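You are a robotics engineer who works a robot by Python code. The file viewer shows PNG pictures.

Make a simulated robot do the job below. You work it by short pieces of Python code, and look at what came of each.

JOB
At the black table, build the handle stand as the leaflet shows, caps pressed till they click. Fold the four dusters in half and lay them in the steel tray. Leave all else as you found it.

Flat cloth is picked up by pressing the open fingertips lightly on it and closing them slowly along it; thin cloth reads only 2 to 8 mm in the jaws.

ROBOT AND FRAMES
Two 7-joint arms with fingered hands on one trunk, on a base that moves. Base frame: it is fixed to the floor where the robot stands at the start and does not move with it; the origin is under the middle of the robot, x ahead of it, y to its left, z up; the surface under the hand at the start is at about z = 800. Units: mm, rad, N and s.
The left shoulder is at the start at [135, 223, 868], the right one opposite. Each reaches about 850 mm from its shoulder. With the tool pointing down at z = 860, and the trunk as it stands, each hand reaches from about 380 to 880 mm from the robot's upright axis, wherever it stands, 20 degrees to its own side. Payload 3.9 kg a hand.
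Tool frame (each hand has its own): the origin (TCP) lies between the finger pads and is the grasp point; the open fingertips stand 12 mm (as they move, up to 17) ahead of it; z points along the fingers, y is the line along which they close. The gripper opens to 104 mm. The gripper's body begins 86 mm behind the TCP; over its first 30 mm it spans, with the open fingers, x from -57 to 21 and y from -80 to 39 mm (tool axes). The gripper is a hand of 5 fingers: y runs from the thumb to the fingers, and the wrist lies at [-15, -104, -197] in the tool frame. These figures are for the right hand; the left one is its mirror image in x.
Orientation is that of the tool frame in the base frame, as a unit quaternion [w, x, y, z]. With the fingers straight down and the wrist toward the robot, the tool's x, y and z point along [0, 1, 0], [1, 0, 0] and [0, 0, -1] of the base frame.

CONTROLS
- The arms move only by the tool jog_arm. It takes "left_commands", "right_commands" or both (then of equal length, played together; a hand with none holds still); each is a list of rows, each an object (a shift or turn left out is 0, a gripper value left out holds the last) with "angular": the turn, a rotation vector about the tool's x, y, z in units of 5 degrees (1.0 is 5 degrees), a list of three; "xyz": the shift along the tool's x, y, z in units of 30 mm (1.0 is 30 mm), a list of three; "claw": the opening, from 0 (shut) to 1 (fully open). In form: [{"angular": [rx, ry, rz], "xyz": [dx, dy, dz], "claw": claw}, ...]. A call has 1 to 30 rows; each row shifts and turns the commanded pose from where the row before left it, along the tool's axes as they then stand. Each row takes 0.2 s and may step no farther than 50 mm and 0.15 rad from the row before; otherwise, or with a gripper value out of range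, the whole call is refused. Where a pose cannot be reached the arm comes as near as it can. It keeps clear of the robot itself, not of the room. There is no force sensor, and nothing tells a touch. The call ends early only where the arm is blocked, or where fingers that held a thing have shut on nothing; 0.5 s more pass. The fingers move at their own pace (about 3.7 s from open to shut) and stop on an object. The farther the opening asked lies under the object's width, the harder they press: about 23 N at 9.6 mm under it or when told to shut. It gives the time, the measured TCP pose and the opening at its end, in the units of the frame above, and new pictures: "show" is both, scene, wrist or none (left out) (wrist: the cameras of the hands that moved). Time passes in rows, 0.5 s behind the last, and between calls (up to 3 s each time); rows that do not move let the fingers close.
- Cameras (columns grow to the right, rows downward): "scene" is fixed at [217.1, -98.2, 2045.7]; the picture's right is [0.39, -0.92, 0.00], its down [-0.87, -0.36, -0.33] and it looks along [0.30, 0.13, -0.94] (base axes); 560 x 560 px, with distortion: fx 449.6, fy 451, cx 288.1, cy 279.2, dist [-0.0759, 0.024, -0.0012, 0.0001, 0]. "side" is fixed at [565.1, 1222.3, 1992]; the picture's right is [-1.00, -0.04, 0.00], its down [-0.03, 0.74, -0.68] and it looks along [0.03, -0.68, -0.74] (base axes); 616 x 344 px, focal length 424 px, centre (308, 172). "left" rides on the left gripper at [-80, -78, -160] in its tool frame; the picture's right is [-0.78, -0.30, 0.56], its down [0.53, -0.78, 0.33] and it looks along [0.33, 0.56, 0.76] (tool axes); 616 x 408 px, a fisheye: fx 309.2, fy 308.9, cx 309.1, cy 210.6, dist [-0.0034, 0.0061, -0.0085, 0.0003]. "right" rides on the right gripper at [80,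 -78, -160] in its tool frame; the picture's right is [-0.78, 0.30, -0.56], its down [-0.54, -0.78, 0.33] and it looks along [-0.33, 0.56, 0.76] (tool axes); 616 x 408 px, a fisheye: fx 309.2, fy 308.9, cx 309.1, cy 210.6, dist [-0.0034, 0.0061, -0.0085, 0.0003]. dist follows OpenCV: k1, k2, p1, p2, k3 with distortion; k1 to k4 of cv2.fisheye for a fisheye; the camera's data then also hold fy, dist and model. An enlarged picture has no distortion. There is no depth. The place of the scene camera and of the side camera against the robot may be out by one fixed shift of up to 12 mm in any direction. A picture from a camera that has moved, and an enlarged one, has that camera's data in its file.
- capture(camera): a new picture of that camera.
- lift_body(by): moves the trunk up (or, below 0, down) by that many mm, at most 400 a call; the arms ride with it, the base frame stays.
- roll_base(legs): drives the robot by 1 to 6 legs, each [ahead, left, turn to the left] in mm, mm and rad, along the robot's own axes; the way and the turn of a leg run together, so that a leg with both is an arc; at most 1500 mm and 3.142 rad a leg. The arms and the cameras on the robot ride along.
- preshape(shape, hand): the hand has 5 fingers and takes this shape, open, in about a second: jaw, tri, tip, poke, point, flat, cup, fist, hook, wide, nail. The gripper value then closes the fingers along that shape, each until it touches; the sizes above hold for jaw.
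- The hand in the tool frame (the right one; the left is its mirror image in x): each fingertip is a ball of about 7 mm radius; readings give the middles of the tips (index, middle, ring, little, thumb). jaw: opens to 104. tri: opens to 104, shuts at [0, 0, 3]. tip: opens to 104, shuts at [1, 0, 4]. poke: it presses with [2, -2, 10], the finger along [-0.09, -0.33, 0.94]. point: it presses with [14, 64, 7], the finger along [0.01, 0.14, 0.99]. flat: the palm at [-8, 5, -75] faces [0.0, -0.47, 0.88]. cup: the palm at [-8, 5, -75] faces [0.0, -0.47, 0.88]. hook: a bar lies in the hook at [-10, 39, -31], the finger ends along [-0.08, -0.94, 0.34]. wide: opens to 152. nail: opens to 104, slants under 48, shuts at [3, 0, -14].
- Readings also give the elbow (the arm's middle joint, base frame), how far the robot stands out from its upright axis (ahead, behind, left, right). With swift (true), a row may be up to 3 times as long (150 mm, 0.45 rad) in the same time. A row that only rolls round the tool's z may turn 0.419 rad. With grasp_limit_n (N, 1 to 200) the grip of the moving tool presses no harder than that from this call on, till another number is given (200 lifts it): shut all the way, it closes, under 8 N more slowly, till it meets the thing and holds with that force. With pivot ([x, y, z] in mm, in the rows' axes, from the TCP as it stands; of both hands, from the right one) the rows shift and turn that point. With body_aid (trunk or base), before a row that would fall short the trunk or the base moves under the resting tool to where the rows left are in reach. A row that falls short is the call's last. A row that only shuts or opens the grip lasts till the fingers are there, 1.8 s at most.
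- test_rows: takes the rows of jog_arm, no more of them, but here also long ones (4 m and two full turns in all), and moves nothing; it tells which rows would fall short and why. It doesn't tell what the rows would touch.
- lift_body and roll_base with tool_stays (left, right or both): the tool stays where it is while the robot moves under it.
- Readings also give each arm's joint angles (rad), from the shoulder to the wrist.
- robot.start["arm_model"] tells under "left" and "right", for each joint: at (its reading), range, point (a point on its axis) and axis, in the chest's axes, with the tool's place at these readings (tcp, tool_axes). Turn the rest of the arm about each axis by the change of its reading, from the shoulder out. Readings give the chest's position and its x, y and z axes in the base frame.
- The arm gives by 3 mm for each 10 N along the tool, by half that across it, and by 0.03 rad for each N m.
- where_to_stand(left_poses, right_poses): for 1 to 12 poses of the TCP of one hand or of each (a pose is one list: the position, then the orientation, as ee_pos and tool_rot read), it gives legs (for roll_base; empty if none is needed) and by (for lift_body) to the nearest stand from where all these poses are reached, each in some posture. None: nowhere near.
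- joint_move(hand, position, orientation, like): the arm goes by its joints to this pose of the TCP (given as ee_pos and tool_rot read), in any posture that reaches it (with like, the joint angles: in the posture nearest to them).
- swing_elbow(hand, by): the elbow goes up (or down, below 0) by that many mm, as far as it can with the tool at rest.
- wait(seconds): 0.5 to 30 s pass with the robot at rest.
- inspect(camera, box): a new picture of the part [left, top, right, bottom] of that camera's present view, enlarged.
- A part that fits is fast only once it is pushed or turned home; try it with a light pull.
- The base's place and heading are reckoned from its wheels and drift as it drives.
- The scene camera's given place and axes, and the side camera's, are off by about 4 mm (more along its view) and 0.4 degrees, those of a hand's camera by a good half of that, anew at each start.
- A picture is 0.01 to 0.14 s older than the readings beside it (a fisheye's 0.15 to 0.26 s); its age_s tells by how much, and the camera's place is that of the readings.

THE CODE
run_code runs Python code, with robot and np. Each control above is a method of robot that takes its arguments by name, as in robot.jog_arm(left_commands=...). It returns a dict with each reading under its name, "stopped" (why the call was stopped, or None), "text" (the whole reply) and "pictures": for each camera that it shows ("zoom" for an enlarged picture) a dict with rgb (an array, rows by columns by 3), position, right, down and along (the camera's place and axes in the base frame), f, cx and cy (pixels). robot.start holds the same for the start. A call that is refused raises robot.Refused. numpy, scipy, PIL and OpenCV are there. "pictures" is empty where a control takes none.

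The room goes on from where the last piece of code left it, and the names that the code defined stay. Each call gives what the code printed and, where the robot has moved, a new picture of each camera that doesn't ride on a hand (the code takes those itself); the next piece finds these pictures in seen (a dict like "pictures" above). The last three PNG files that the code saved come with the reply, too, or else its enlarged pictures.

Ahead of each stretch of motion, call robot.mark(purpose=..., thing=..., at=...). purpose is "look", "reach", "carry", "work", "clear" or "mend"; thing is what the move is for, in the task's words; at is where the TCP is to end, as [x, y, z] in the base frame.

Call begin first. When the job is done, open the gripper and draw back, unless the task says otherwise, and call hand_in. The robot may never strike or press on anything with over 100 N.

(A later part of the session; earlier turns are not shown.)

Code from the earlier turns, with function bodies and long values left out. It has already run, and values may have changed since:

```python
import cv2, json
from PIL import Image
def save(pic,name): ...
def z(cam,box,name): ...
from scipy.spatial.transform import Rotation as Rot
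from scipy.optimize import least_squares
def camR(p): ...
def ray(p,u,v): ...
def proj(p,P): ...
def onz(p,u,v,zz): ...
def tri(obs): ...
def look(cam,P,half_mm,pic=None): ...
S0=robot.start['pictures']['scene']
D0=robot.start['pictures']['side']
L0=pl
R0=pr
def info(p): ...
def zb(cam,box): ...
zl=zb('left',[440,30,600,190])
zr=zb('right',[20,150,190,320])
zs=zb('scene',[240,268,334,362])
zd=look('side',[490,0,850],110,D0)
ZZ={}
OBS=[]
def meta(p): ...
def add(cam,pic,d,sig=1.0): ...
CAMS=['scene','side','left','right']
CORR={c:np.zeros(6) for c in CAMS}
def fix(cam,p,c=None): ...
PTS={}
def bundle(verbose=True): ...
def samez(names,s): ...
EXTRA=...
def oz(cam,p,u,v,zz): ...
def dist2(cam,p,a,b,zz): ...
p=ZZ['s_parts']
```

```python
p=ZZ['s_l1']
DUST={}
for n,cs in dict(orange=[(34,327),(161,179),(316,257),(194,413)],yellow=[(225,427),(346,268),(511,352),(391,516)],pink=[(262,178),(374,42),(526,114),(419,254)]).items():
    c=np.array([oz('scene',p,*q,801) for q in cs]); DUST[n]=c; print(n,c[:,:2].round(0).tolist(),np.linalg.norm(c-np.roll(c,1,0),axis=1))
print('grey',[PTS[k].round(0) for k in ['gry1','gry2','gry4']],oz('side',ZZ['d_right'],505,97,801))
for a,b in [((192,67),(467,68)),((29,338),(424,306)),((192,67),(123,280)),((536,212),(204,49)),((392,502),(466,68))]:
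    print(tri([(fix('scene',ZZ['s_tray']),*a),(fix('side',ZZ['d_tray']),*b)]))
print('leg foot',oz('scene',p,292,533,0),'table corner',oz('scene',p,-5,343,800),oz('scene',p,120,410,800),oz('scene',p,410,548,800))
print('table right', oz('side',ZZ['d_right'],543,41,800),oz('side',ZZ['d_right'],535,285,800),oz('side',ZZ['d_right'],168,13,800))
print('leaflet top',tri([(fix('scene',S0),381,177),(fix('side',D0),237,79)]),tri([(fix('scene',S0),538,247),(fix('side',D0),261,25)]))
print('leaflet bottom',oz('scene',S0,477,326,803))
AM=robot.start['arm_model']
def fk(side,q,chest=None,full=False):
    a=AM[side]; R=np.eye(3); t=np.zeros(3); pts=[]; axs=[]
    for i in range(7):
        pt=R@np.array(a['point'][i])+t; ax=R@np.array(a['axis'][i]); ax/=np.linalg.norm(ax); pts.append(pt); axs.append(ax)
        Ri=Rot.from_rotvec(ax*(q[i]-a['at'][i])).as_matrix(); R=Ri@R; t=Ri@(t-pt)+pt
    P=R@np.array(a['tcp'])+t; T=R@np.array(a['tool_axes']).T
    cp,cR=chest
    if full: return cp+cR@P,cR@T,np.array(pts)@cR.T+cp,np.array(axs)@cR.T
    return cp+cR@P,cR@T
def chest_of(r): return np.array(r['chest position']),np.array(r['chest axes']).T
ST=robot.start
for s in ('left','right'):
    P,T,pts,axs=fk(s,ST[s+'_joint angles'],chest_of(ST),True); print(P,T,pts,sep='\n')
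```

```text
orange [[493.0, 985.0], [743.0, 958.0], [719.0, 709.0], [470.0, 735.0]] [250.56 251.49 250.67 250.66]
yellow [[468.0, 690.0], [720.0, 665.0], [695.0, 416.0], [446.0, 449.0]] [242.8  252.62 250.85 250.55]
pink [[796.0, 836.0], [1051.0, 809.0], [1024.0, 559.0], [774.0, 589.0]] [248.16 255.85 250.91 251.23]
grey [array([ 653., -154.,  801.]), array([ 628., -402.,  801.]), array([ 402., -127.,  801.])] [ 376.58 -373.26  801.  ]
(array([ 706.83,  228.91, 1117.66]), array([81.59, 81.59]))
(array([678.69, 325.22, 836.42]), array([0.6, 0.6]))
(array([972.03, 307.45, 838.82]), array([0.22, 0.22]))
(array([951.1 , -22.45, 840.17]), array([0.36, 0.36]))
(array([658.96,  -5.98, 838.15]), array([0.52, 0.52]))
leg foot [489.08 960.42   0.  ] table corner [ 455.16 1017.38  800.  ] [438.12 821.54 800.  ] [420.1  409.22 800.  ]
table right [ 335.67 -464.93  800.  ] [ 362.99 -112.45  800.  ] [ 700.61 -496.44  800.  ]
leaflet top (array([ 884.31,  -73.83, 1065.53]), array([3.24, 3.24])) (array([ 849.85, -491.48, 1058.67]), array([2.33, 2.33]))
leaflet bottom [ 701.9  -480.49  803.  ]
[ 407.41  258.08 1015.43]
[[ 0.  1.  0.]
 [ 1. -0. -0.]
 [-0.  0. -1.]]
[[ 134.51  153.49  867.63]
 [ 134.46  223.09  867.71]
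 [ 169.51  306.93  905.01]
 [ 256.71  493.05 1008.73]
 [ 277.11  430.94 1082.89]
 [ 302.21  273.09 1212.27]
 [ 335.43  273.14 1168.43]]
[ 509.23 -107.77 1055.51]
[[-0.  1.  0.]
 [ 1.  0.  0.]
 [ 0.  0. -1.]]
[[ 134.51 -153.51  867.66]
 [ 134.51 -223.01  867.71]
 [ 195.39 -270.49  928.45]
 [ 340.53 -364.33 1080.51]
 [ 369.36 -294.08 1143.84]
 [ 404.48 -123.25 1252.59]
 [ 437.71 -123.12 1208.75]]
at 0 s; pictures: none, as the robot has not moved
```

```python
def ori(yaw,lean=0,pitch=0,side='left'):
    # yaw: direction of tool y from base x (deg); lean: index side up (deg); pitch: about tool x (+ = fingers swing forward)
    R0=np.array([[0,1,0],[1,0,0],[0,0,-1.]])
    s=1 if side=='right' else -1
    return Rot.from_euler('z',yaw,degrees=True).as_matrix()@R0@Rot.from_euler('y',s*lean,degrees=True).as_matrix()@Rot.from_euler('x',-pitch,degrees=True).as_matrix()
def quat(R):
    q=Rot.from_matrix(R).as_quat(); return [float(q[3]),float(q[0]),float(q[1]),float(q[2])]
def Rq(q): return Rot.from_quat([q[1],q[2],q[3],q[0]]).as_matrix()
print(ori(0,30,0,'right'),ori(0,30,0,'left'),ori(0,0,20),sep='\n')
def fkf(side,q,chest):
    a=AM[side]; R=np.eye(3); t=np.zeros(3); pts=np.zeros((7,3)); axs=np.zeros((7,3))
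    for i in range(7):
        pt=R@AP[side][i]+t; ax=R@AA[side][i]; pts[i]=pt; axs[i]=ax
        Ri=cv2.Rodrigues(ax*(q[i]-a['at'][i]))[0]; R=Ri@R; t=Ri@(t-pt)+pt
    cp,cR=chest
    return cp+cR@(R@np.array(a['tcp'])+t),cR@R@np.array(a['tool_axes']).T,pts@cR.T+cp,axs@cR.T
AP={s:np.array(AM[s]['point']) for s in AM}; AA={s:np.array(AM[s]['axis'])/np.linalg.norm(AM[s]['axis'],axis=1)[:,None] for s in AM}
def ik(side,P,R,chest,q0,n=80):
    rg=np.array(AM[side]['range']); mid=rg.mean(1); half=(rg[:,1]-rg[:,0])/2; q=np.array(q0,float)
    for it in range(n):
        p,T,pts,axs=fkf(side,q,chest)
        e=np.concatenate([(P-p)/300,Rot.from_matrix(R@T.T).as_rotvec()])
        J=np.vstack([np.cross(axs,p-pts).T/300,axs.T])
        Jp=J.T@np.linalg.inv(J@J.T+1e-4*np.eye(6))
        g=-((q-mid)/half)**5*0.3*(it<n-8)
        dq=Jp@e+(np.eye(7)-Jp@J)@g
        dq*=min(1,0.3/max(1e-9,abs(dq).max())); q=np.clip(q+dq,rg[:,0],rg[:,1])
    p,T,pts,axs=fkf(side,q,chest)
    return q,np.linalg.norm(P-p)+300*np.linalg.norm(Rot.from_matrix(R@T.T).as_rotvec()),np.minimum(q-rg[:,0],rg[:,1]-q).min(),pts
cp,cR=chest_of(ST)
tests=[('left',[554,255,815],0,0),('left',[554,255,815],-30,28),('left',[495,100,970],-30,28),('left',[487,31,835],30,28),('left',[487,31,1030],-30,0),('left',[458,308,875],0,0),('left',[669,379,815],0,0),('left',[785,460,980],0,0),('left',[565,22,1020],0,0),
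('right',[679,-279,815],0,28),('right',[478,-38,970],0,28),('right',[642,-49,875],20,0),('right',[478,-38,1030],20,0),('right',[500,-432,815],0,0)]
for s,P,yw,ln in tests:
    o=f'{s} {P} {yw} {ln}: '
    for h in (0,120,240,340):
        q,e,m,pts=ik(s,np.array(P,float),ori(yw,ln,0,s),(cp+[0,0,h],cR),ST[s+'_joint angles'])
        o+=f' | h{h} e{e:.0f} m{m:.2f} ez{pts[3,2]:.0f}'
    print(o)
```

```text
[[ 0.    1.    0.  ]
 [ 0.87  0.    0.5 ]
 [ 0.5   0.   -0.87]]
[[ 0.    1.    0.  ]
 [ 0.87  0.   -0.5 ]
 [-0.5   0.   -0.87]]
[[ 0.    0.94  0.34]
 [ 1.    0.    0.  ]
 [ 0.    0.34 -0.94]]
left [554, 255, 815] 0 0:  | h0 e0 m0.42 ez903 | h120 e0 m0.30 ez969 | h240 e0 m0.35 ez1030 | h340 e0 m0.51 ez1077
left [554, 255, 815] -30 28:  | h0 e0 m0.65 ez844 | h120 e0 m0.70 ez931 | h240 e0 m0.78 ez1007 | h340 e0 m0.96 ez1048
left [495, 100, 970] -30 28:  | h0 e0 m0.50 ez931 | h120 e0 m0.44 ez987 | h240 e0 m0.32 ez1059 | h340 e0 m0.35 ez1119
left [487, 31, 835] 30 28:  | h0 e0 m0.20 ez996 | h120 e0 m0.09 ez1006 | h240 e0 m0.12 ez866 | h340 e0 m0.34 ez887
left [487, 31, 1030] -30 0:  | h0 e0 m0.27 ez1051 | h120 e0 m0.43 ez1113 | h240 e0 m0.31 ez1171 | h340 e0 m0.23 ez1204
left [458, 308, 875] 0 0:  | h0 e0 m0.25 ez902 | h120 e0 m0.07 ez991 | h240 e0 m0.03 ez1103 | h340 e0 m0.15 ez1170
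left [669, 379, 815] 0 0:  | h0 e0 m0.59 ez884 | h120 e0 m0.82 ez956 | h240 e0 m0.93 ez1033 | h340 e0 m1.08 ez1091
left [785, 460, 980] 0 0:  | h0 e64 m0.30 ez1003 | h120 e0 m0.19 ez1077 | h240 e0 m0.67 ez1103 | h340 e0 m0.70 ez1154
left [565, 22, 1020] 0 0:  | h0 e0 m0.21 ez1072 | h120 e0 m0.34 ez1141 | h240 e0 m0.44 ez1201 | h340 e0 m0.48 ez1233
right [679, -279, 815] 0 28:  | h0 e0 m0.50 ez868 | h120 e0 m0.48 ez952 | h240 e0 m0.41 ez1039 | h340 e0 m0.24 ez1092
right [478, -38, 970] 0 28:  | h0 e0 m0.45 ez995 | h120 e0 m0.21 ez1057 | h240 e0 m0.07 ez1106 | h340 e0 m0.10 ez1112
right [642, -49, 875] 20 0:  | h0 e0 m0.58 ez976 | h120 e0 m0.74 ez1046 | h240 e0 m0.73 ez1111 | h340 e0 m0.52 ez1156
right [478, -38, 1030] 20 0:  | h0 e0 m0.23 ez1067 | h120 e0 m0.39 ez1134 | h240 e0 m0.26 ez1202 | h340 e0 m0.18 ez1249
right [500, -432, 815] 0 0:  | h0 e0 m0.28 ez880 | h120 e0 m0.37 ez1022 | h240 e0 m0.44 ez1124 | h340 e0 m0.37 ez1177
at 0 s; pictures: none, as the robot has not moved
```

```python
def toolpts(r,side,pts):
    return np.array(r[side+'_ee_pos'])+np.atleast_2d(pts)@Rq(r[side+'_tool_rot']).T
def overlay(cam,p,pts,col=(255,0,0),img=None,rad=2):
    img=p['rgb'].copy() if img is None else img
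    for u,v in np.atleast_2d(proj(fix(cam,p),pts)):
        if abs(u)<5e3 and abs(v)<5e3: cv2.circle(img,(int(round(u*16)),int(round(v*16))),int(rad*16),col,-1,cv2.LINE_AA,4)
    return img
def bright(img,g=0.6): return (255*(img/255.)**g).astype(np.uint8)
def sv(img,n): Image.fromarray(img).save(n)
p=zb('side',[335,105,440,175]); im=bright(p['rgb']); im=overlay('side',p,toolpts(ST,'left',ST['left_fingertips']),img=im)
im=overlay('side',p,toolpts(ST,'left',[[0,0,z] for z in range(0,-130,-25)]+[[8,5,-75],[15,-104,-197],[-80,-78,-160]]),(0,255,0),im); sv(im,'a.png'); ZZ['d_lh']=p
p=zb('side',[305,10,410,90]); im=bright(p['rgb']); im=overlay('side',p,toolpts(ST,'right',ST['right_fingertips']),img=im)
im=overlay('side',p,toolpts(ST,'right',[[0,0,z] for z in range(0,-130,-25)]+[[-8,5,-75],[-15,-104,-197],[80,-78,-160]]),(0,255,0),im); sv(im,'b.png')
p=zb('right',[230,130,480,380]); im=bright(p['rgb']); im=overlay('right',p,toolpts(ST,'right',ST['right_fingertips']),img=im)
im=overlay('right',p,toolpts(ST,'right',[[0,0,z] for z in range(0,-130,-25)]),(0,255,0),im)
im=overlay('right',p,toolpts(ST,'right',[[d*np.sin(.45),0,-d*np.cos(.45)] for d in range(0,130,20)]),(0,255,255),im); sv(im,'c.png')
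```

```text
at 0 s; pictures: a.png, b.png, c.png
```

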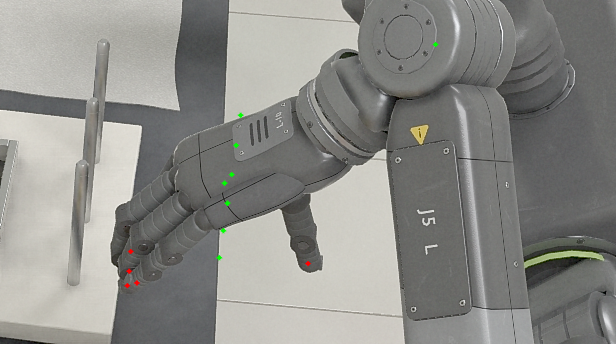

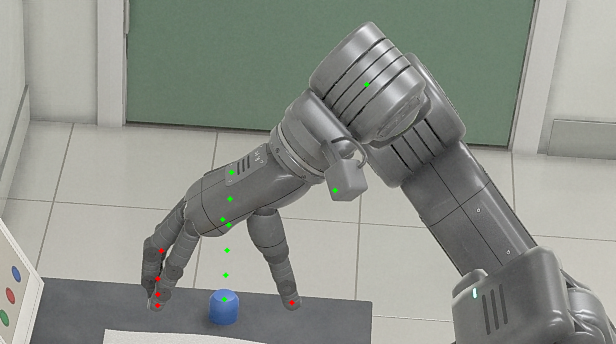

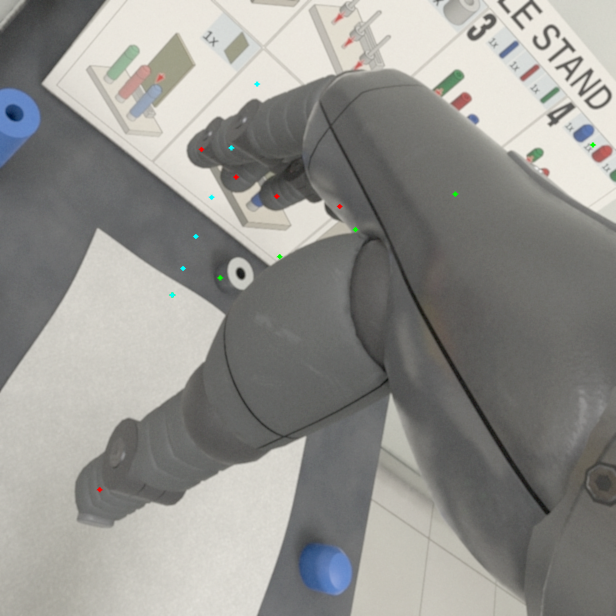

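```python
p=zb('side',[340,40,570,310]); im=bright(p['rgb'])
im=overlay('side',p,[[x,0,800] for x in range(0,400,50)],(255,0,0),im)
im=overlay('side',p,[[x,0,900] for x in range(0,400,50)],(255,255,0),im)
im=overlay('side',p,[[x,0,200] for x in range(0,400,50)],(0,255,255),im); sv(im,'a.png')
p=zb('scene',[130,330,380,560]); im=bright(p['rgb'])
im=overlay('scene',p,[[x,0,800] for x in range(0,400,50)],(255,0,0),im); sv(im,'b.png')
def pose(P,R): return [float(v) for v in P]+quat(R)
r=robot.where_to_stand(left_poses=[pose([856,420,815],ori(60)),pose([785,460,1030],ori(0)),pose([487,31,1030],ori(-30)),pose([458,308,875],ori(0))]); print(r['text'])
r=robot.where_to_stand(left_poses=[pose([920,810,805],ori(0))],right_poses=[pose([900,590,805],ori(0))]); print(r['text'])
```

```text
legs: [[150.0, 300.0, 0.0], [0.0, 0.0, -0.262]]
by: 0.0
legs: [[300.0, 525.0, 0.0]]
by: 100.0
at 0 s; pictures: scene, side, a.png, b.png
```

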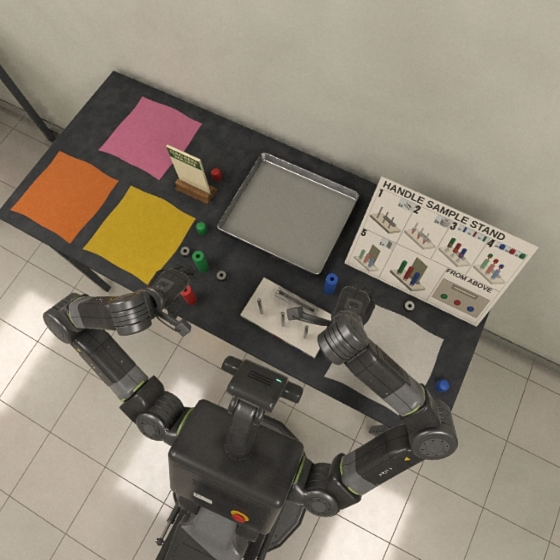

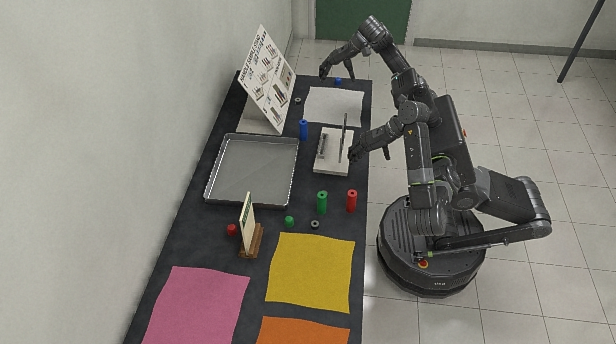

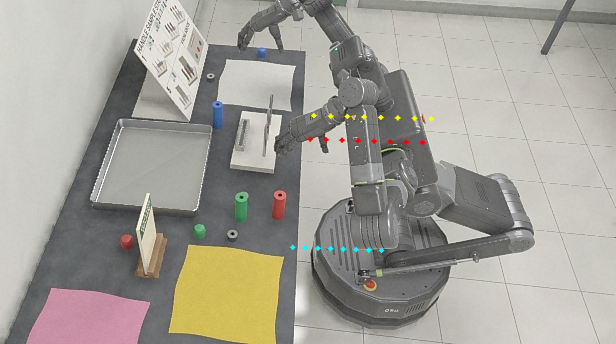

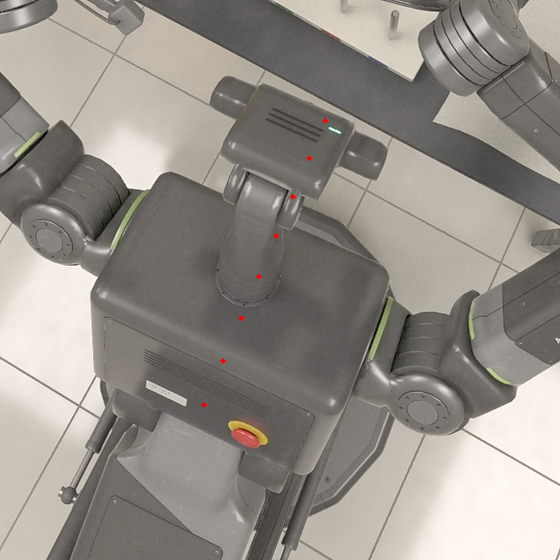

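```python
from scipy.spatial.transform import Slerp
CMD={s:[np.array(ST[s+'_ee_pos'],float),Rq(ST[s+'_tool_rot'])] for s in ('left','right')}
LAST=ST
def rep(r,sides=('left','right')):
    global LAST; LAST=r
    print('t',r['clock'],'stopped',r['stopped'],'chest',r['chest position'],'base',r['robot x, y, heading'])
    for s in sides:
        P=np.array(r[s+'_ee_pos']); R=Rq(r[s+'_tool_rot'])
        print(s,P,'meas-cmd',P-CMD[s][0],np.degrees(Rot.from_matrix(R@CMD[s][1].T).as_rotvec()),'open',r[s+'_opening'],'q',r[s+'_joint angles'],'elb',r[s+'_elbow'])
def path(P0,R0,wps,v=42,acc=14,w=0.13,rad=40,vend=None):
    # wps: list of (P,R or None); rounded polyline, eased; returns list of (P,R), one per row
    Ps=[np.array(P0,float)]; Rs=[R0]
    for P,R in wps: Ps.append(np.array(P,float)); Rs.append(Rs[-1] if R is None else R)
    L=[max(np.linalg.norm(Ps[i+1]-Ps[i]),Rot.from_matrix(Rs[i].T@Rs[i+1]).magnitude()/w*v,1e-6) for i in range(len(Ps)-1)]
    S=np.concatenate([[0],np.cumsum(L)]); sl=Slerp(S,Rot.from_matrix(np.array(Rs)))
    def lin(s): return np.array([np.interp(s,S,[p[k] for p in Ps]) for k in range(3)])
    def pos(s):
        for i in range(1,len(Ps)-1):
            r=min(rad,L[i-1]/2,L[i]/2)
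            if abs(s-S[i])<r:
                t=(s-S[i]+r)/(2*r); return (1-t)**2*lin(S[i]-r)+2*t*(1-t)*Ps[i]+t*t*lin(S[i]+r)
        return lin(s)
    T=S[-1]; n=1
    while True:
        st=np.array([min(v,acc*(i+1),acc*(n-i) if vend is None else vend+acc*(n-i-1)) for i in range(n)],float)
        if st.sum()>=T-1e-6: break
        n+=1
    ss=np.minimum(np.cumsum(st)*T/st.sum(),T)
    return [(pos(s),sl([s]).as_matrix()[0]) for s in ss]
def rows_of(side,poses,claw=None):
    P,R=CMD[side]; rows=[]
    for i,(P2,R2) in enumerate(poses):
        row={'xyz':(R.T@(P2-P)/30).tolist(),'angular':(np.degrees(Rot.from_matrix(R.T@R2).as_rotvec())/5).tolist()}
        c=claw[i] if isinstance(claw,(list,np.ndarray)) else claw
        if c is not None: row['claw']=float(np.clip(c/104,0,1))
        rows.append(row); P,R=P2,R2
    return rows
def run(L=None,R=None,cl=None,cr=None,test=False,**kw):
    n=max(len(L or []),len(R or [])); kws={}; sides=[]
    for s,ps,c in (('left',L,cl),('right',R,cr)):
        if ps:
            ps=list(ps)+[ps[-1]]*(n-len(ps))
            if isinstance(c,list): c=c+[c[-1]]*(n-len(c))
            kws[s+'_commands']=rows_of(s,ps,c); sides.append((s,ps))
    if test:
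        print(robot.test_rows(**{k:v[:30] for k,v in kws.items()})['text'],'rows',n); return
    for i in range(0,n,30):
        r=robot.jog_arm(**{k:v[i:i+30] for k,v in kws.items()},**kw)
        for s,ps in sides: CMD[s]=list(ps[min(i+30,n)-1])
        if r['stopped']: break
    rep(r,[s for s,_ in sides]); return r
def plan(side,wps,**kw): return path(*CMD[side],wps,**kw)
def go(side,wps,claw=None,test=False,jk={},**kw):
    ps=plan(side,wps,**kw)
    return run(**({'L':ps,'cl':claw} if side=='left' else {'R':ps,'cr':claw}),test=test,**jk)
def grip(side,claw,n=1,**kw):
    ps=[tuple(CMD[side])]*n
    return run(**({'L':ps,'cl':claw} if side=='left' else {'R':ps,'cr':claw}),**kw)
def mark(purpose,thing,at): robot.mark(purpose=purpose,thing=thing,at=[round(float(a),1) for a in at])
mark('reach','spacer',[554,255,816])
r=robot.preshape(shape='tri',hand='left'); rep(r,['left']); print(r['left_fingertips'])
go('left',[([550,255,940],ori(-45)),([554,255,868],None)],claw=48,test=True)
p=zb('left',[140,130,400,390]); im=bright(p['rgb']); im=overlay('left',p,toolpts(r,'left',r['left_fingertips']),img=im); sv(im,'a.png')
p=zb('side',[335,105,440,175]); im=bright(p['rgb']); im=overlay('side',p,toolpts(r,'left',r['left_fingertips']),img=im); sv(im,'b.png')
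```

```text
t 0.9 stopped None chest [101.4, 0.7, 884.5] base [1.2, 0.8, 0.001]
left [ 410.8  259.3 1013. ] meas-cmd [ 0.1  0.5 -0.2] [-0.16  0.    0.  ] open 102.0 q [2.847, 1.025, -1.194, 1.953, 1.869, -2.012, 1.014] elb [257.0, 493.0, 1008.0]
[[-7.4, 57.9, 2.6], [8.4, 58.4, 4.0], [24.7, -8.6, -50.5], [36.5, -8.8, -54.6], [0.0, -58.5, 3.0]]
every row is in reach
left fingertips at the last pose, as now bent (base frame): [[589.0, 208.0, 866.0], [601.0, 219.0, 865.0], [565.0, 278.0, 919.0], [572.0, 286.0, 925.0], [511.0, 296.0, 867.0]] rows 10
at 1 s; pictures: scene, side, a.png, b.png
```

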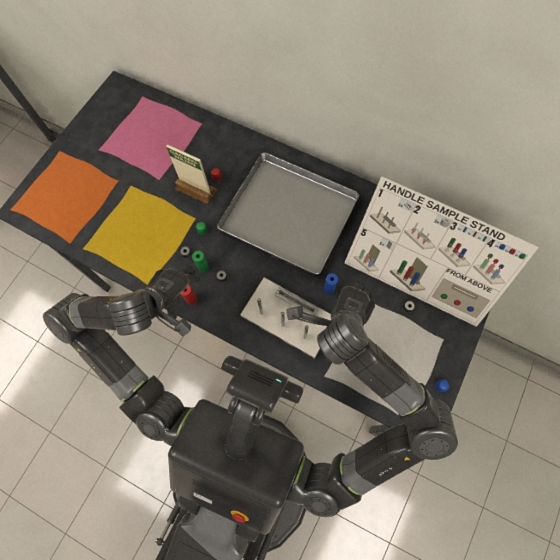

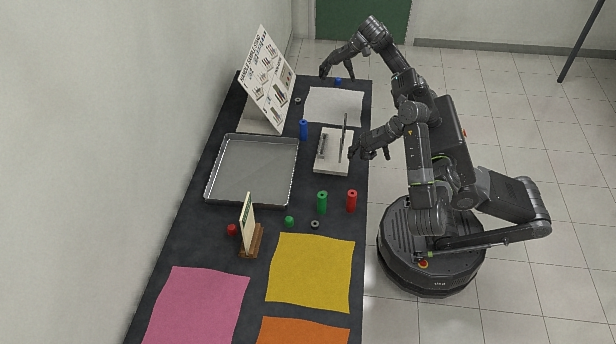

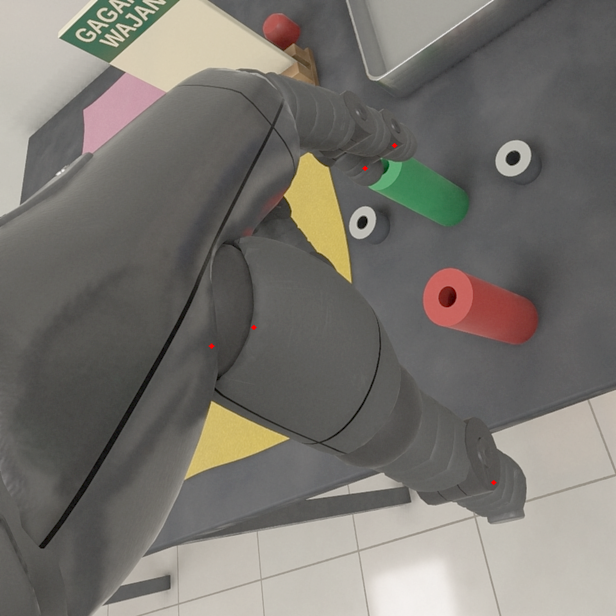

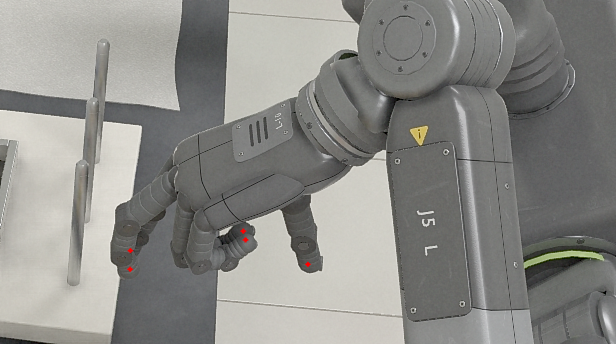

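```python
r=go('left',[([548,255,945],ori(-45)),([554,255,862],None)],claw=48,v=34)
print(r['left_fingertips'])
pL=robot.capture(camera='left')['pictures']['left']; save(pL,'a.png')
def lookp(cam,P,half,pic=None):
    pic=pic or robot.capture(camera=cam)['pictures'][cam]
    return look(cam,P,half,fix(cam,pic))
p=lookp('left',[554,255,830],50,pL); im=bright(p['rgb'],.8); im=overlay('left',p,[PTS['sp1']],img=im); im=overlay('left',p,toolpts(r,'left',r['left_fingertips']),(0,255,0),img=im); sv(im,'b.png')
```

```text
t 4.2 stopped None chest [102.1, 0.8, 884.1] base [1.2, 0.8, 0.001]
left [552.9 254.5 864.1] meas-cmd [-1.1 -0.5  2.1] [ 0.17  0.19 -0.08] open 48.8 q [2.264, 1.117, -1.215, 1.819, 1.833, -1.44, 0.002] elb [289.0, 509.0, 911.0]
[[-9.0, 30.9, 4.0], [7.6, 30.5, 4.6], [25.9, -6.8, -54.8], [35.4, -8.1, -61.4], [-0.3, -32.8, 1.1]]
at 4 s; pictures: scene, side, a.png, b.png
```

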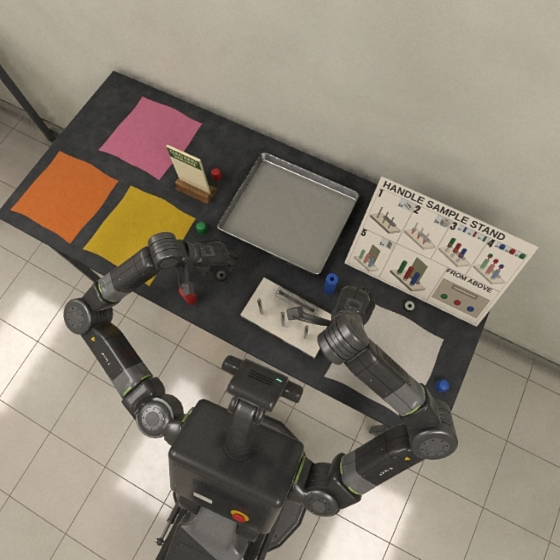

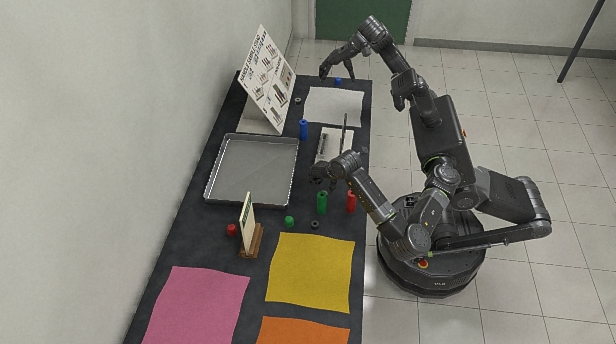

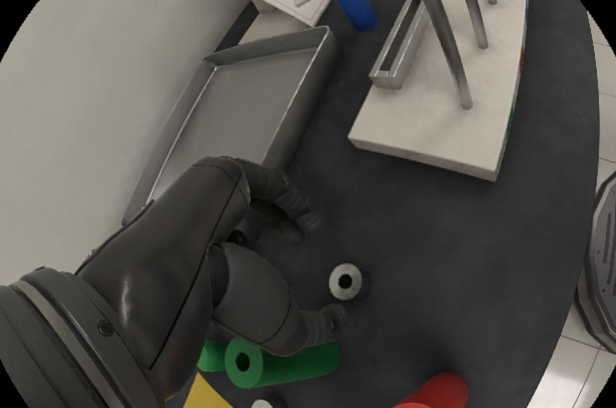

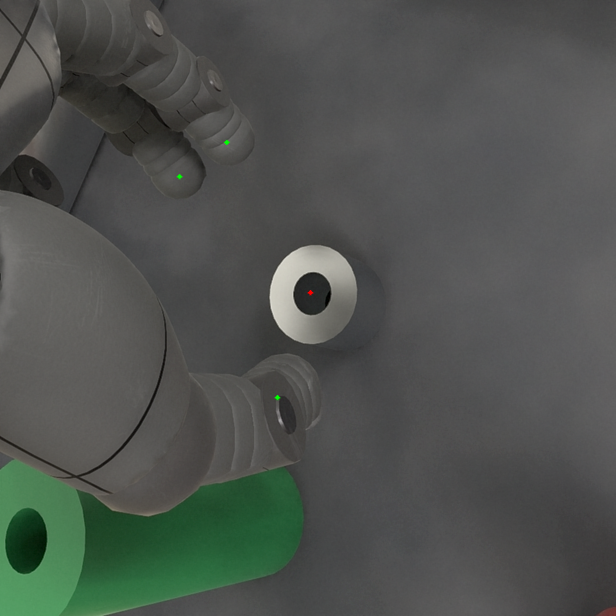

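```python
from scipy.ndimage import map_coordinates, gaussian_filter
def edge_pts(img,uv,nrm,srch=8,sign=0,minq=4):
    g=gaussian_filter(img.astype(float),(1,1,0)); ts=np.arange(-srch,srch+.01,.25); out=[]; ok=[]
    for p,n in zip(uv,nrm):
        xy=p[None]+ts[:,None]*n[None]
        if xy.min()<1 or xy[:,0].max()>img.shape[1]-2 or xy[:,1].max()>img.shape[0]-2: out.append(p); ok.append(False); continue
        pr=np.stack([map_coordinates(g[:,:,c],[xy[:,1],xy[:,0]],order=1) for c in range(3)],1)
        d=(pr[4:]-pr[:-4]); m=np.linalg.norm(d,axis=1)
        if sign: m=m*(np.sign(d.sum(1))==sign)
        k=m.argmax(); lo,hi=max(0,k-3),min(len(m),k+4); ww=m[lo:hi]**2+1e-9; t=(ts[2:-2][lo:hi]*ww).sum()/ww.sum()
        out.append(p+t*n); ok.append(m[k]>minq and 0<k<len(m)-1)
    return np.array(out),np.array(ok)
def circ(C,r,a,N=(0,0,1)):
    N=np.array(N,float); N/=np.linalg.norm(N); e1=np.array([1.,0,0])-N[0]*N; e1/=np.linalg.norm(e1); e2=np.cross(N,e1)
    return np.array(C)+r*(np.cos(a)[:,None]*e1+np.sin(a)[:,None]*e2)
def fitcirc(cam,p,C,r,srch=8,sign=0,fixr=False,img=None,arc=None):
    q=fix(cam,p); C=np.array(C,float); a=np.linspace(0,2*np.pi,72,endpoint=False) if arc is None else np.radians(np.linspace(*arc,60)); r0=r
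    for it in range(3):
        uv=proj(q,circ(C,r,a)); t=proj(q,circ(C,r,a+.01))-uv; n=np.stack([t[:,1],-t[:,0]],1); n/=np.linalg.norm(n,axis=1)[:,None]
        n*=np.sign(((uv-proj(q,C))*n).sum(1))[:,None]
        e,ok=edge_pts(p['rgb'],uv,n,srch if it==0 else max(3,srch/2),sign)
        W=np.array([onz(q,*x,C[2])[:2] for x in e[ok]])
        f=lambda x: np.linalg.norm(W-x[:2],axis=1)-(r0 if fixr else x[2])
        s=least_squares(f,[C[0],C[1],r],loss='cauchy',f_scale=.15); C[:2]=s.x[:2]; r=r0 if fixr else s.x[2]
    res=f(s.x); inl=abs(res)<.3
    if img is not None:
        for x,g in zip(e[ok],inl): cv2.circle(img,(int(x[0]*16),int(x[1]*16)),16,(255,0,0) if g else (0,0,255),-1,cv2.LINE_AA,4)
    return C,r,int(inl.sum()),proj(q,C)
rr=robot.capture(camera='left'); print([k for k in rr if 'ee_pos' in k], rr.get('left_ee_pos'))
im=p['rgb'].copy()
c1=fitcirc('left',p,PTS['sp1'],13.5,img=im); c2=fitcirc('left',p,PTS['sp1'],5.8,img=im); print(c1,c2)
add('left',p,dict(sp1=tuple((c1[3]+c2[3])/2)),0.8); sv(im,'a.png')
p2=lookp('left',PTS['hG'],35,pL); im=p2['rgb'].copy(); c1=fitcirc('left',p2,PTS['hG'],5.85,srch=14,img=im); print(c1,PTS['hG']); add('left',p2,dict(hG=tuple(c1[3])),1.5); sv(im,'b.png')
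p3=zb('left',[335,10,535,190]); im=overlay('left',p3,[PTS['cFL'],PTS['cBL'],PTS['slot1'],PTS['slot2']]+[[*PTS[k][:2],820] for k in 'GR']); sv(im,'c.png')
```

```text
[] None
(array([553.17, 255.4 , 819.76]), np.float64(13.589108178263954), 72, array([311.5 , 292.92])) (array([553.14, 255.39, 819.76]), np.float64(5.880836853942937), 72, array([311.59, 292.93]))
(array([559.49, 320.71, 889.61]), np.float64(5.948527158019101), 72, array([345.34, 284.55])) [559.69 320.23 889.61]
at 4 s; pictures: a.png, b.png, c.png
```

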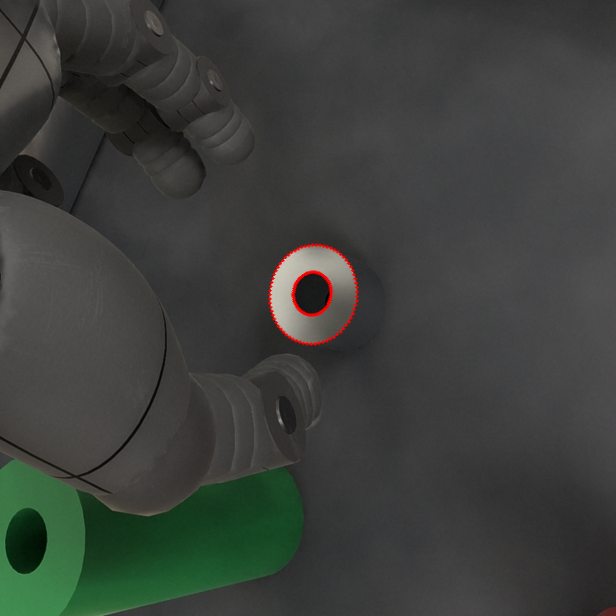

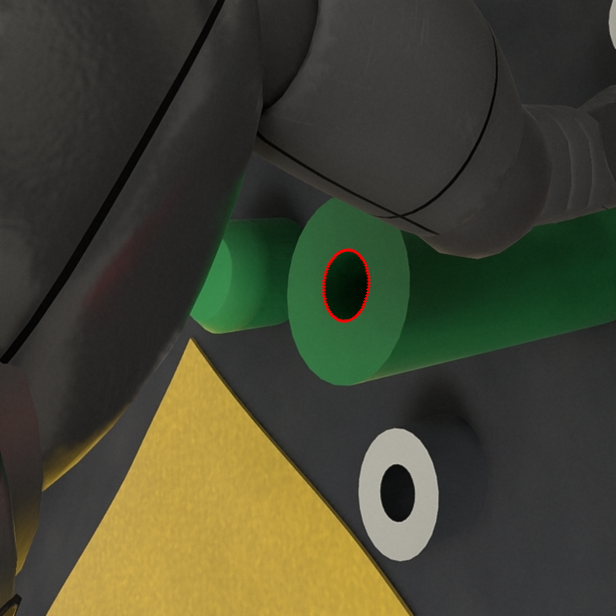

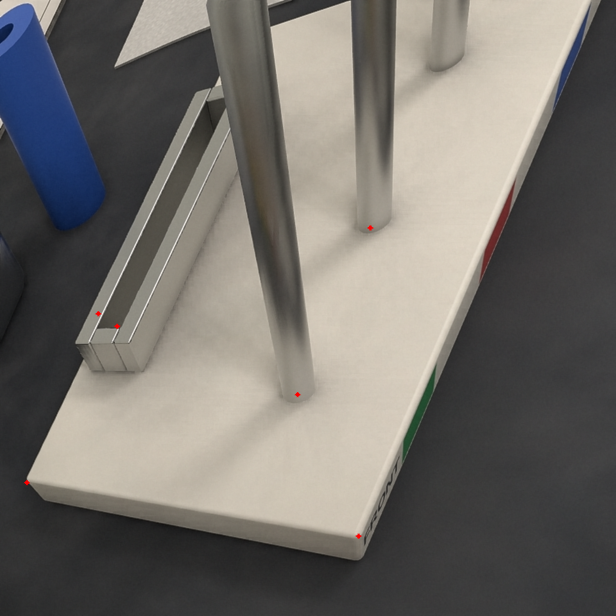

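```python
c=fitcirc('left',p2,PTS['sp2'],13.55,srch=10); print(c,PTS['sp2']); add('left',p2,dict(sp2=tuple(c[3]),yel1=(191,339)),1.5)
add('left',p3,dict(cBL=(27,480),cFL=(360,534),slot1=(118,328),slot2=(102,327),gry1=(115,67),Gb=(296,392),Rb=(373,223),Bb=(446,60)),1.5)
add('left',zl,dict(Gb=(82,510),Rb=(199,456),Bb=(338,392)),2); add('right',zr,dict(Gb=(265,254),Rb=(394,335),Bb=(511,407)),2); add('scene',zs,dict(Gb=(130,268),Rb=(258,341),Bb=(388,414)),2)
EXTRA+=[lambda P,C: np.concatenate([(P[k][:2]-P[k+'b'][:2])/.2 for k in 'GRB']), samez(['Gb','Rb','Bb','cFL'],.4)]
bundle()
```

```text
(array([580.18, 389.14, 819.75]), np.float64(13.585921372795742), 72, array([396.95, 492.22])) [580.42 388.72 819.75]
scene [0.81 1.71 4.85] [-0.38  0.19  0.1 ]
side [-0.16  0.65  1.37] [ 0.16  0.02 -0.06]
left [-0.2  -2.01  2.51] [ 0.07 -0.06 -0.05]
right [-1.51  0.3  -5.03] [0.14 0.04 0.18]
B [476.98 -36.69 949.33] sd [0.53 0.59 1.82] [('le', 1.6), ('ri', 1.1), ('sc', 1.3), ('si', 0.3)]
Bb [476.96 -36.75 823.32] sd [0.52 0.61 1.81] [('le', 0.9), ('le', 0.9), ('ri', 1.3), ('sc', 0.6)]
G [494.58 101.45 949.3 ] sd [0.47 0.48 1.81] [('le', 1.2), ('ri', 1.3), ('sc', 0.6), ('si', 0.6)]
Gb [494.68 101.51 823.16] sd [0.48 0.5  1.83] [('le', 1.2), ('le', 0.8), ('ri', 0.9), ('sc', 0.7)]
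R [485.97  32.38 949.34] sd [0.48 0.49 1.82] [('le', 0.2), ('ri', 0.3), ('sc', 0.3), ('si', 0.6)]
Rb [485.95  32.38 823.11] sd [0.47 0.52 1.82] [('le', 0.2), ('le', 0.6), ('ri', 0.5), ('sc', 1.1)]
cBL [593.45 138.61 822.87] sd [0.67 0.61 1.86] [('ri', 0.7), ('sc', 0.6), ('le', 0.2)]
cBR [563.34 -97.29 822.81] sd [0.78 0.82 1.87] [('le', 0.6), ('si', 0.2), ('si', 0.7), ('ri', 0.2)]
cFL [466.01 154.   822.96] sd [0.47 0.53 1.83] [('le', 1.2), ('ri', 0.7), ('sc', 0.8), ('le', 0.5)]
cFR [436.67 -80.9  822.84] sd [0.61 0.7  1.87] [('le', 1.9), ('ri', 1.3), ('sc', 1.0), ('si', 0.4), ('si', 0.6), ('ri', 0.4)]
capB [ 498.62 -427.26  829.49] sd [1.28 1.73 2.05] [('sc', 0.7), ('si', 0.5), ('ri', 1.5)]
capG [667.06 378.52 830.02] sd [1.   1.05 2.02] [('sc', 0.7), ('si', 0.5), ('si', 0.9)]
capR [853.11 419.81 829.4 ] sd [1.47 1.35 2.05] [('sc', 1.1), ('si', 0.3), ('le', 2.6)]
gry1 [ 650.53 -151.05  803.72] sd [1.09 1.14 1.96] [('le', 0.4), ('ri', 0.6), ('le', 0.7)]
gry2 [ 626.16 -397.93  803.64] sd [1.4  1.66 2.01] [('sc', 0.0), ('si', 0.0)]
gry4 [ 401.32 -124.49  803.63] sd [0.73 0.88 2.  ] [('sc', 0.3), ('si', 0.3), ('ri', 0.3)]
hB [639.9  -46.7  891.68] sd [0.8  0.71 1.85] [('le', 0.2), ('sc', 0.5), ('si', 0.2), ('sc', 0.3), ('si', 0.5), ('ri', 0.7)]
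hG [558.55 320.09 891.64] sd [0.75 0.81 1.84] [('sc', 0.3), ('si', 0.3), ('le', 0.2)]
hR [457.18 308.02 891.62] sd [0.62 0.66 1.85] [('sc', 0.9), ('si', 0.5), ('le', 0.3)]
kL [786.99 513.2  999.28] sd [1.39 1.44 1.91] [('sc', 0.4), ('si', 0.7), ('le', 0.2)]
kR [778.69 404.71 997.85] sd [1.26 1.22 1.9 ] [('sc', 1.3), ('si', 1.1), ('le', 1.1)]
leaf [732.33 -58.82 806.47] sd [1.21 1.07 2.25] [('le', 1.1), ('si', 0.5), ('ri', 0.3)]
slot1 [561.85  80.02 841.9 ] sd [0.6  0.59 1.91] [('ri', 0.4), ('sc', 0.4), ('le', 0.0)]
slot2 [569.78  78.75 842.57] sd [0.63 0.6  1.92] [('ri', 1.3), ('sc', 0.3), ('le', 1.2)]
sp1 [552.45 255.49 822.15] sd [0.65 0.59 1.97] [('sc', 0.5), ('le', 0.5), ('le', 0.2)]
sp2 [579.13 388.17 822.16] sd [0.85 0.93 1.96] [('sc', 0.4), ('si', 0.1), ('le', 0.2), ('le', 0.2)]
sp3 [ 676.3  -275.46  822.15] sd [1.23 1.34 1.97] [('sc', 0.4), ('si', 0.2), ('ri', 0.6)]
yel1 [693.77 414.99 803.54] sd [1.07 1.09 1.97] [('sc', 0.4), ('si', 0.1), ('sc', 0.6), ('si', 0.5), ('le', 0.5)]
at 4 s; pictures: none, as the robot has not moved
```

```python
CAMOFF={}
for s in ('left','right'):
    p0=L0 if s=='left' else R0; R=Rq(ST[s+'_tool_rot'])
    CAMOFF[s]=(R.T@(p0['position']-np.array(ST[s+'_ee_pos'])),camR(p0)@R); print(CAMOFF[s])
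def tcp_from(s,p):
    R=camR(p).T@CAMOFF[s][1]; U,_,Vt=np.linalg.svd(R); R=U@Vt
    return p['position']-R@CAMOFF[s][0],R
print(tcp_from('left',pL)[0],LAST['left_ee_pos'])
r=go('left',[([553.4,255.8,815.5],None)],claw=48,v=22,acc=9)
```

```text
(array([ -80.5,  -78.7, -159.8]), array([[-0.78, -0.29,  0.56],
       [ 0.53, -0.78,  0.33],
       [ 0.33,  0.56,  0.76]]))
(array([  80.3 ,  -77.75, -159.28]), array([[-0.78,  0.3 , -0.56],
       [-0.54, -0.78,  0.33],
       [-0.33,  0.56,  0.76]]))
[552.99 253.99 864.23] [552.9, 254.5, 864.1]
t 5.5 stopped None chest [101.8, 0.8, 884.6] base [1.2, 0.8, 0.001]
left [552.1 254.9 817.2] meas-cmd [-1.3 -0.9  1.7] [ 0.17  0.19 -0.08] open 48.8 q [2.189, 1.178, -1.271, 1.902, 1.791, -1.325, -0.01] elb [275.0, 518.0, 896.0]
at 6 s; pictures: scene, side
```

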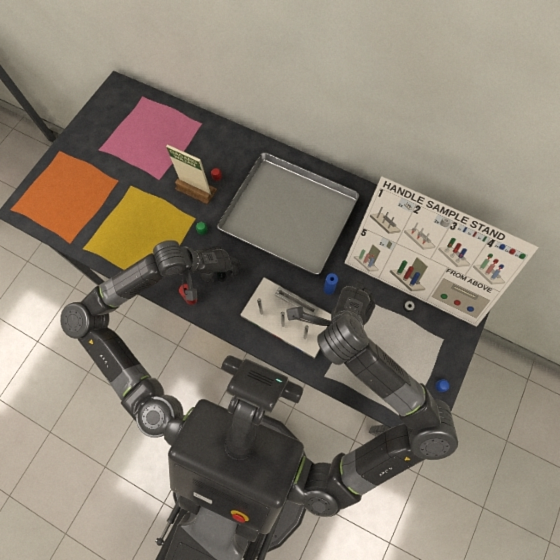

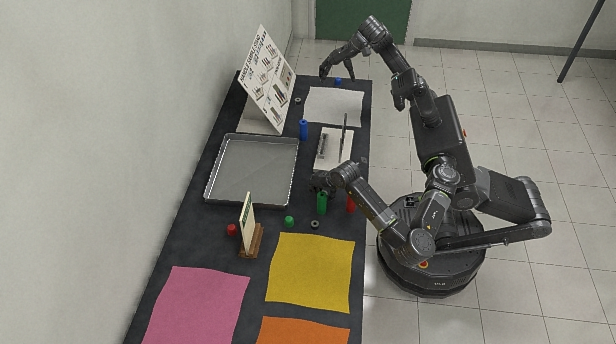

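```python
CMD['left'][0]=CMD['left'][0]+np.array([-1.2,-0.7,1.9]); CMD['left'][1]=Rot.from_rotvec(np.radians([.15,.15,-.05])).as_matrix()@CMD['left'][1]
r=grip('left',0,grasp_limit_n=10); print(r['left_fingertips'])
pL=robot.capture(camera='left')['pictures']['left']
p=lookp('left',[553,255,822],40,pL); im=bright(p['rgb'],.8); c1=fitcirc('left',p,PTS['sp1'],13.55,img=im,srch=12); c2=fitcirc('left',p,c1[0],5.85,img=im); print(c1,c2)
im=overlay('left',p,toolpts(r,'left',r['left_fingertips']),(0,255,0),img=im); sv(im,'a.png')
print(tcp_from('left',pL)[0])
```

```text
t 8.1 stopped None chest [101.8, 0.9, 884.5] base [1.2, 0.8, 0.001]
left [552.3 255.2 817.3] meas-cmd [ 0.1  0.1 -0.1] [ 0.02  0.04 -0.03] open 19.1 q [2.189, 1.178, -1.269, 1.901, 1.791, -1.325, -0.012] elb [275.0, 518.0, 896.0]
[[-8.9, 11.5, 3.6], [9.3, 15.7, 3.3], [24.9, -7.4, -60.5], [35.4, -6.3, -66.0], [0.1, -20.0, 2.9]]
(array([551.68, 257.98, 822.15]), np.float64(13.301790911797104), 56, array([307.5 , 308.23])) (array([551.63, 258.02, 822.15]), np.float64(5.8297091031668975), 72, array([307.61, 308.47]))
[552.28 254.65 817.42]
at 8 s; pictures: scene, side, a.png
```

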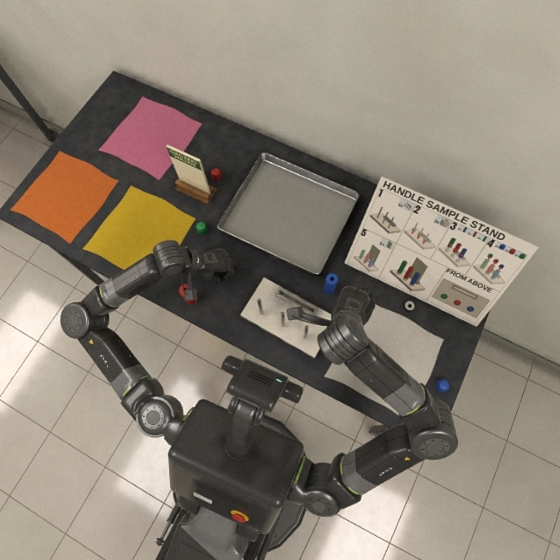

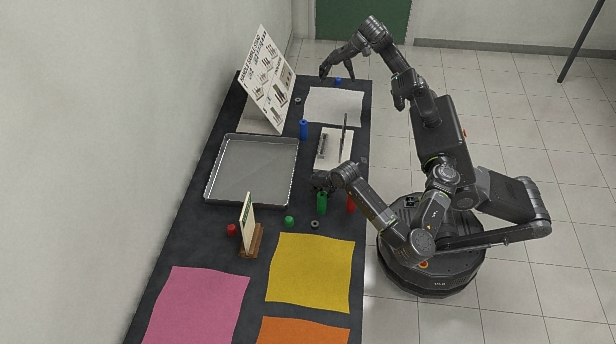

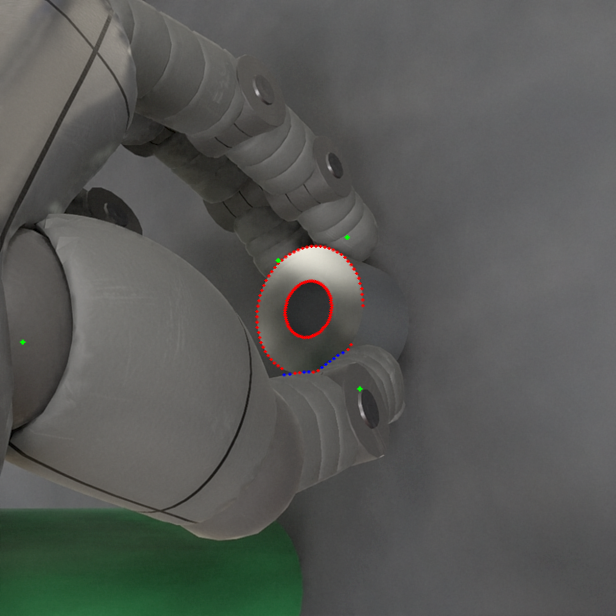

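```python
def intool(side,P,pic):
    t,R=tcp_from(side,pic); return R.T@(np.array(P)-t)
off=intool('left',c2[0],pL); print('spacer top in tool',off)
Rl=ori(-45); tgt=PTS['R']+[0,0,29]-Rl@off; print(tgt)
mark('carry','spacer',[tgt[0],tgt[1],885])
r=go('left',[([552,250,900],Rl),([520,170,992],None),([tgt[0]+2,tgt[1]+8,992],None),(tgt,None)],v=36,acc=12); print(r['left_fingertips'])
pL=robot.capture(camera='left')['pictures']['left']; pR=robot.capture(camera='right')['pictures']['right']
t,R=tcp_from('left',pL); C=t+R@off
p=lookp('left',C-[0,0,15],40,pL); im=bright(p['rgb'],.8); c2=fitcirc('left',p,C,5.85,img=im); c1=fitcirc('left',p,C,13.55,img=im);print(C,c1,c2)
im=overlay('left',p,[PTS['R'],PTS['Rb']],(0,255,0),img=im); sv(im,'a.png')
q=lookp('right',C-[0,0,15],40,pR); sv(overlay('right',q,[PTS['R'],C],(0,255,0),bright(q['rgb'],.8)),'b.png')
q2=lookp('side',C-[0,0,15],80,D0); sv(overlay('side',q2,[PTS['R'],C],(0,255,0),bright(q2['rgb'],.8)),'c.png')
```

```text
spacer top in tool [ 1.92 -2.86 -4.72]
[486.63  29.   973.62]
t 11.8 stopped None chest [102.0, -0.1, 884.5] base [1.2, 0.8, 0.001]
left [486.2  29.  974. ] meas-cmd [-0.43 -0.    0.38] [-0.17 -0.19 -0.08] open 16.5 q [2.597, 0.546, -1.236, 1.768, 1.843, -1.499, 0.602] elb [375.0, 377.0, 1029.0]
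[[-9.0, 10.9, 4.8], [9.6, 15.6, 4.2], [25.5, -4.6, -64.8], [36.7, -6.8, -70.1], [0.2, -19.1, 3.3]]
[485.36  31.81 978.73] (array([485.7 ,  32.29, 978.73]), np.float64(13.458924495007505), 47, array([259.59, 279.54])) (array([485.73,  32.16, 978.73]), np.float64(5.881542385919767), 69, array([259.68, 278.87]))
at 12 s; pictures: scene, side, a.png, b.png, c.png
```

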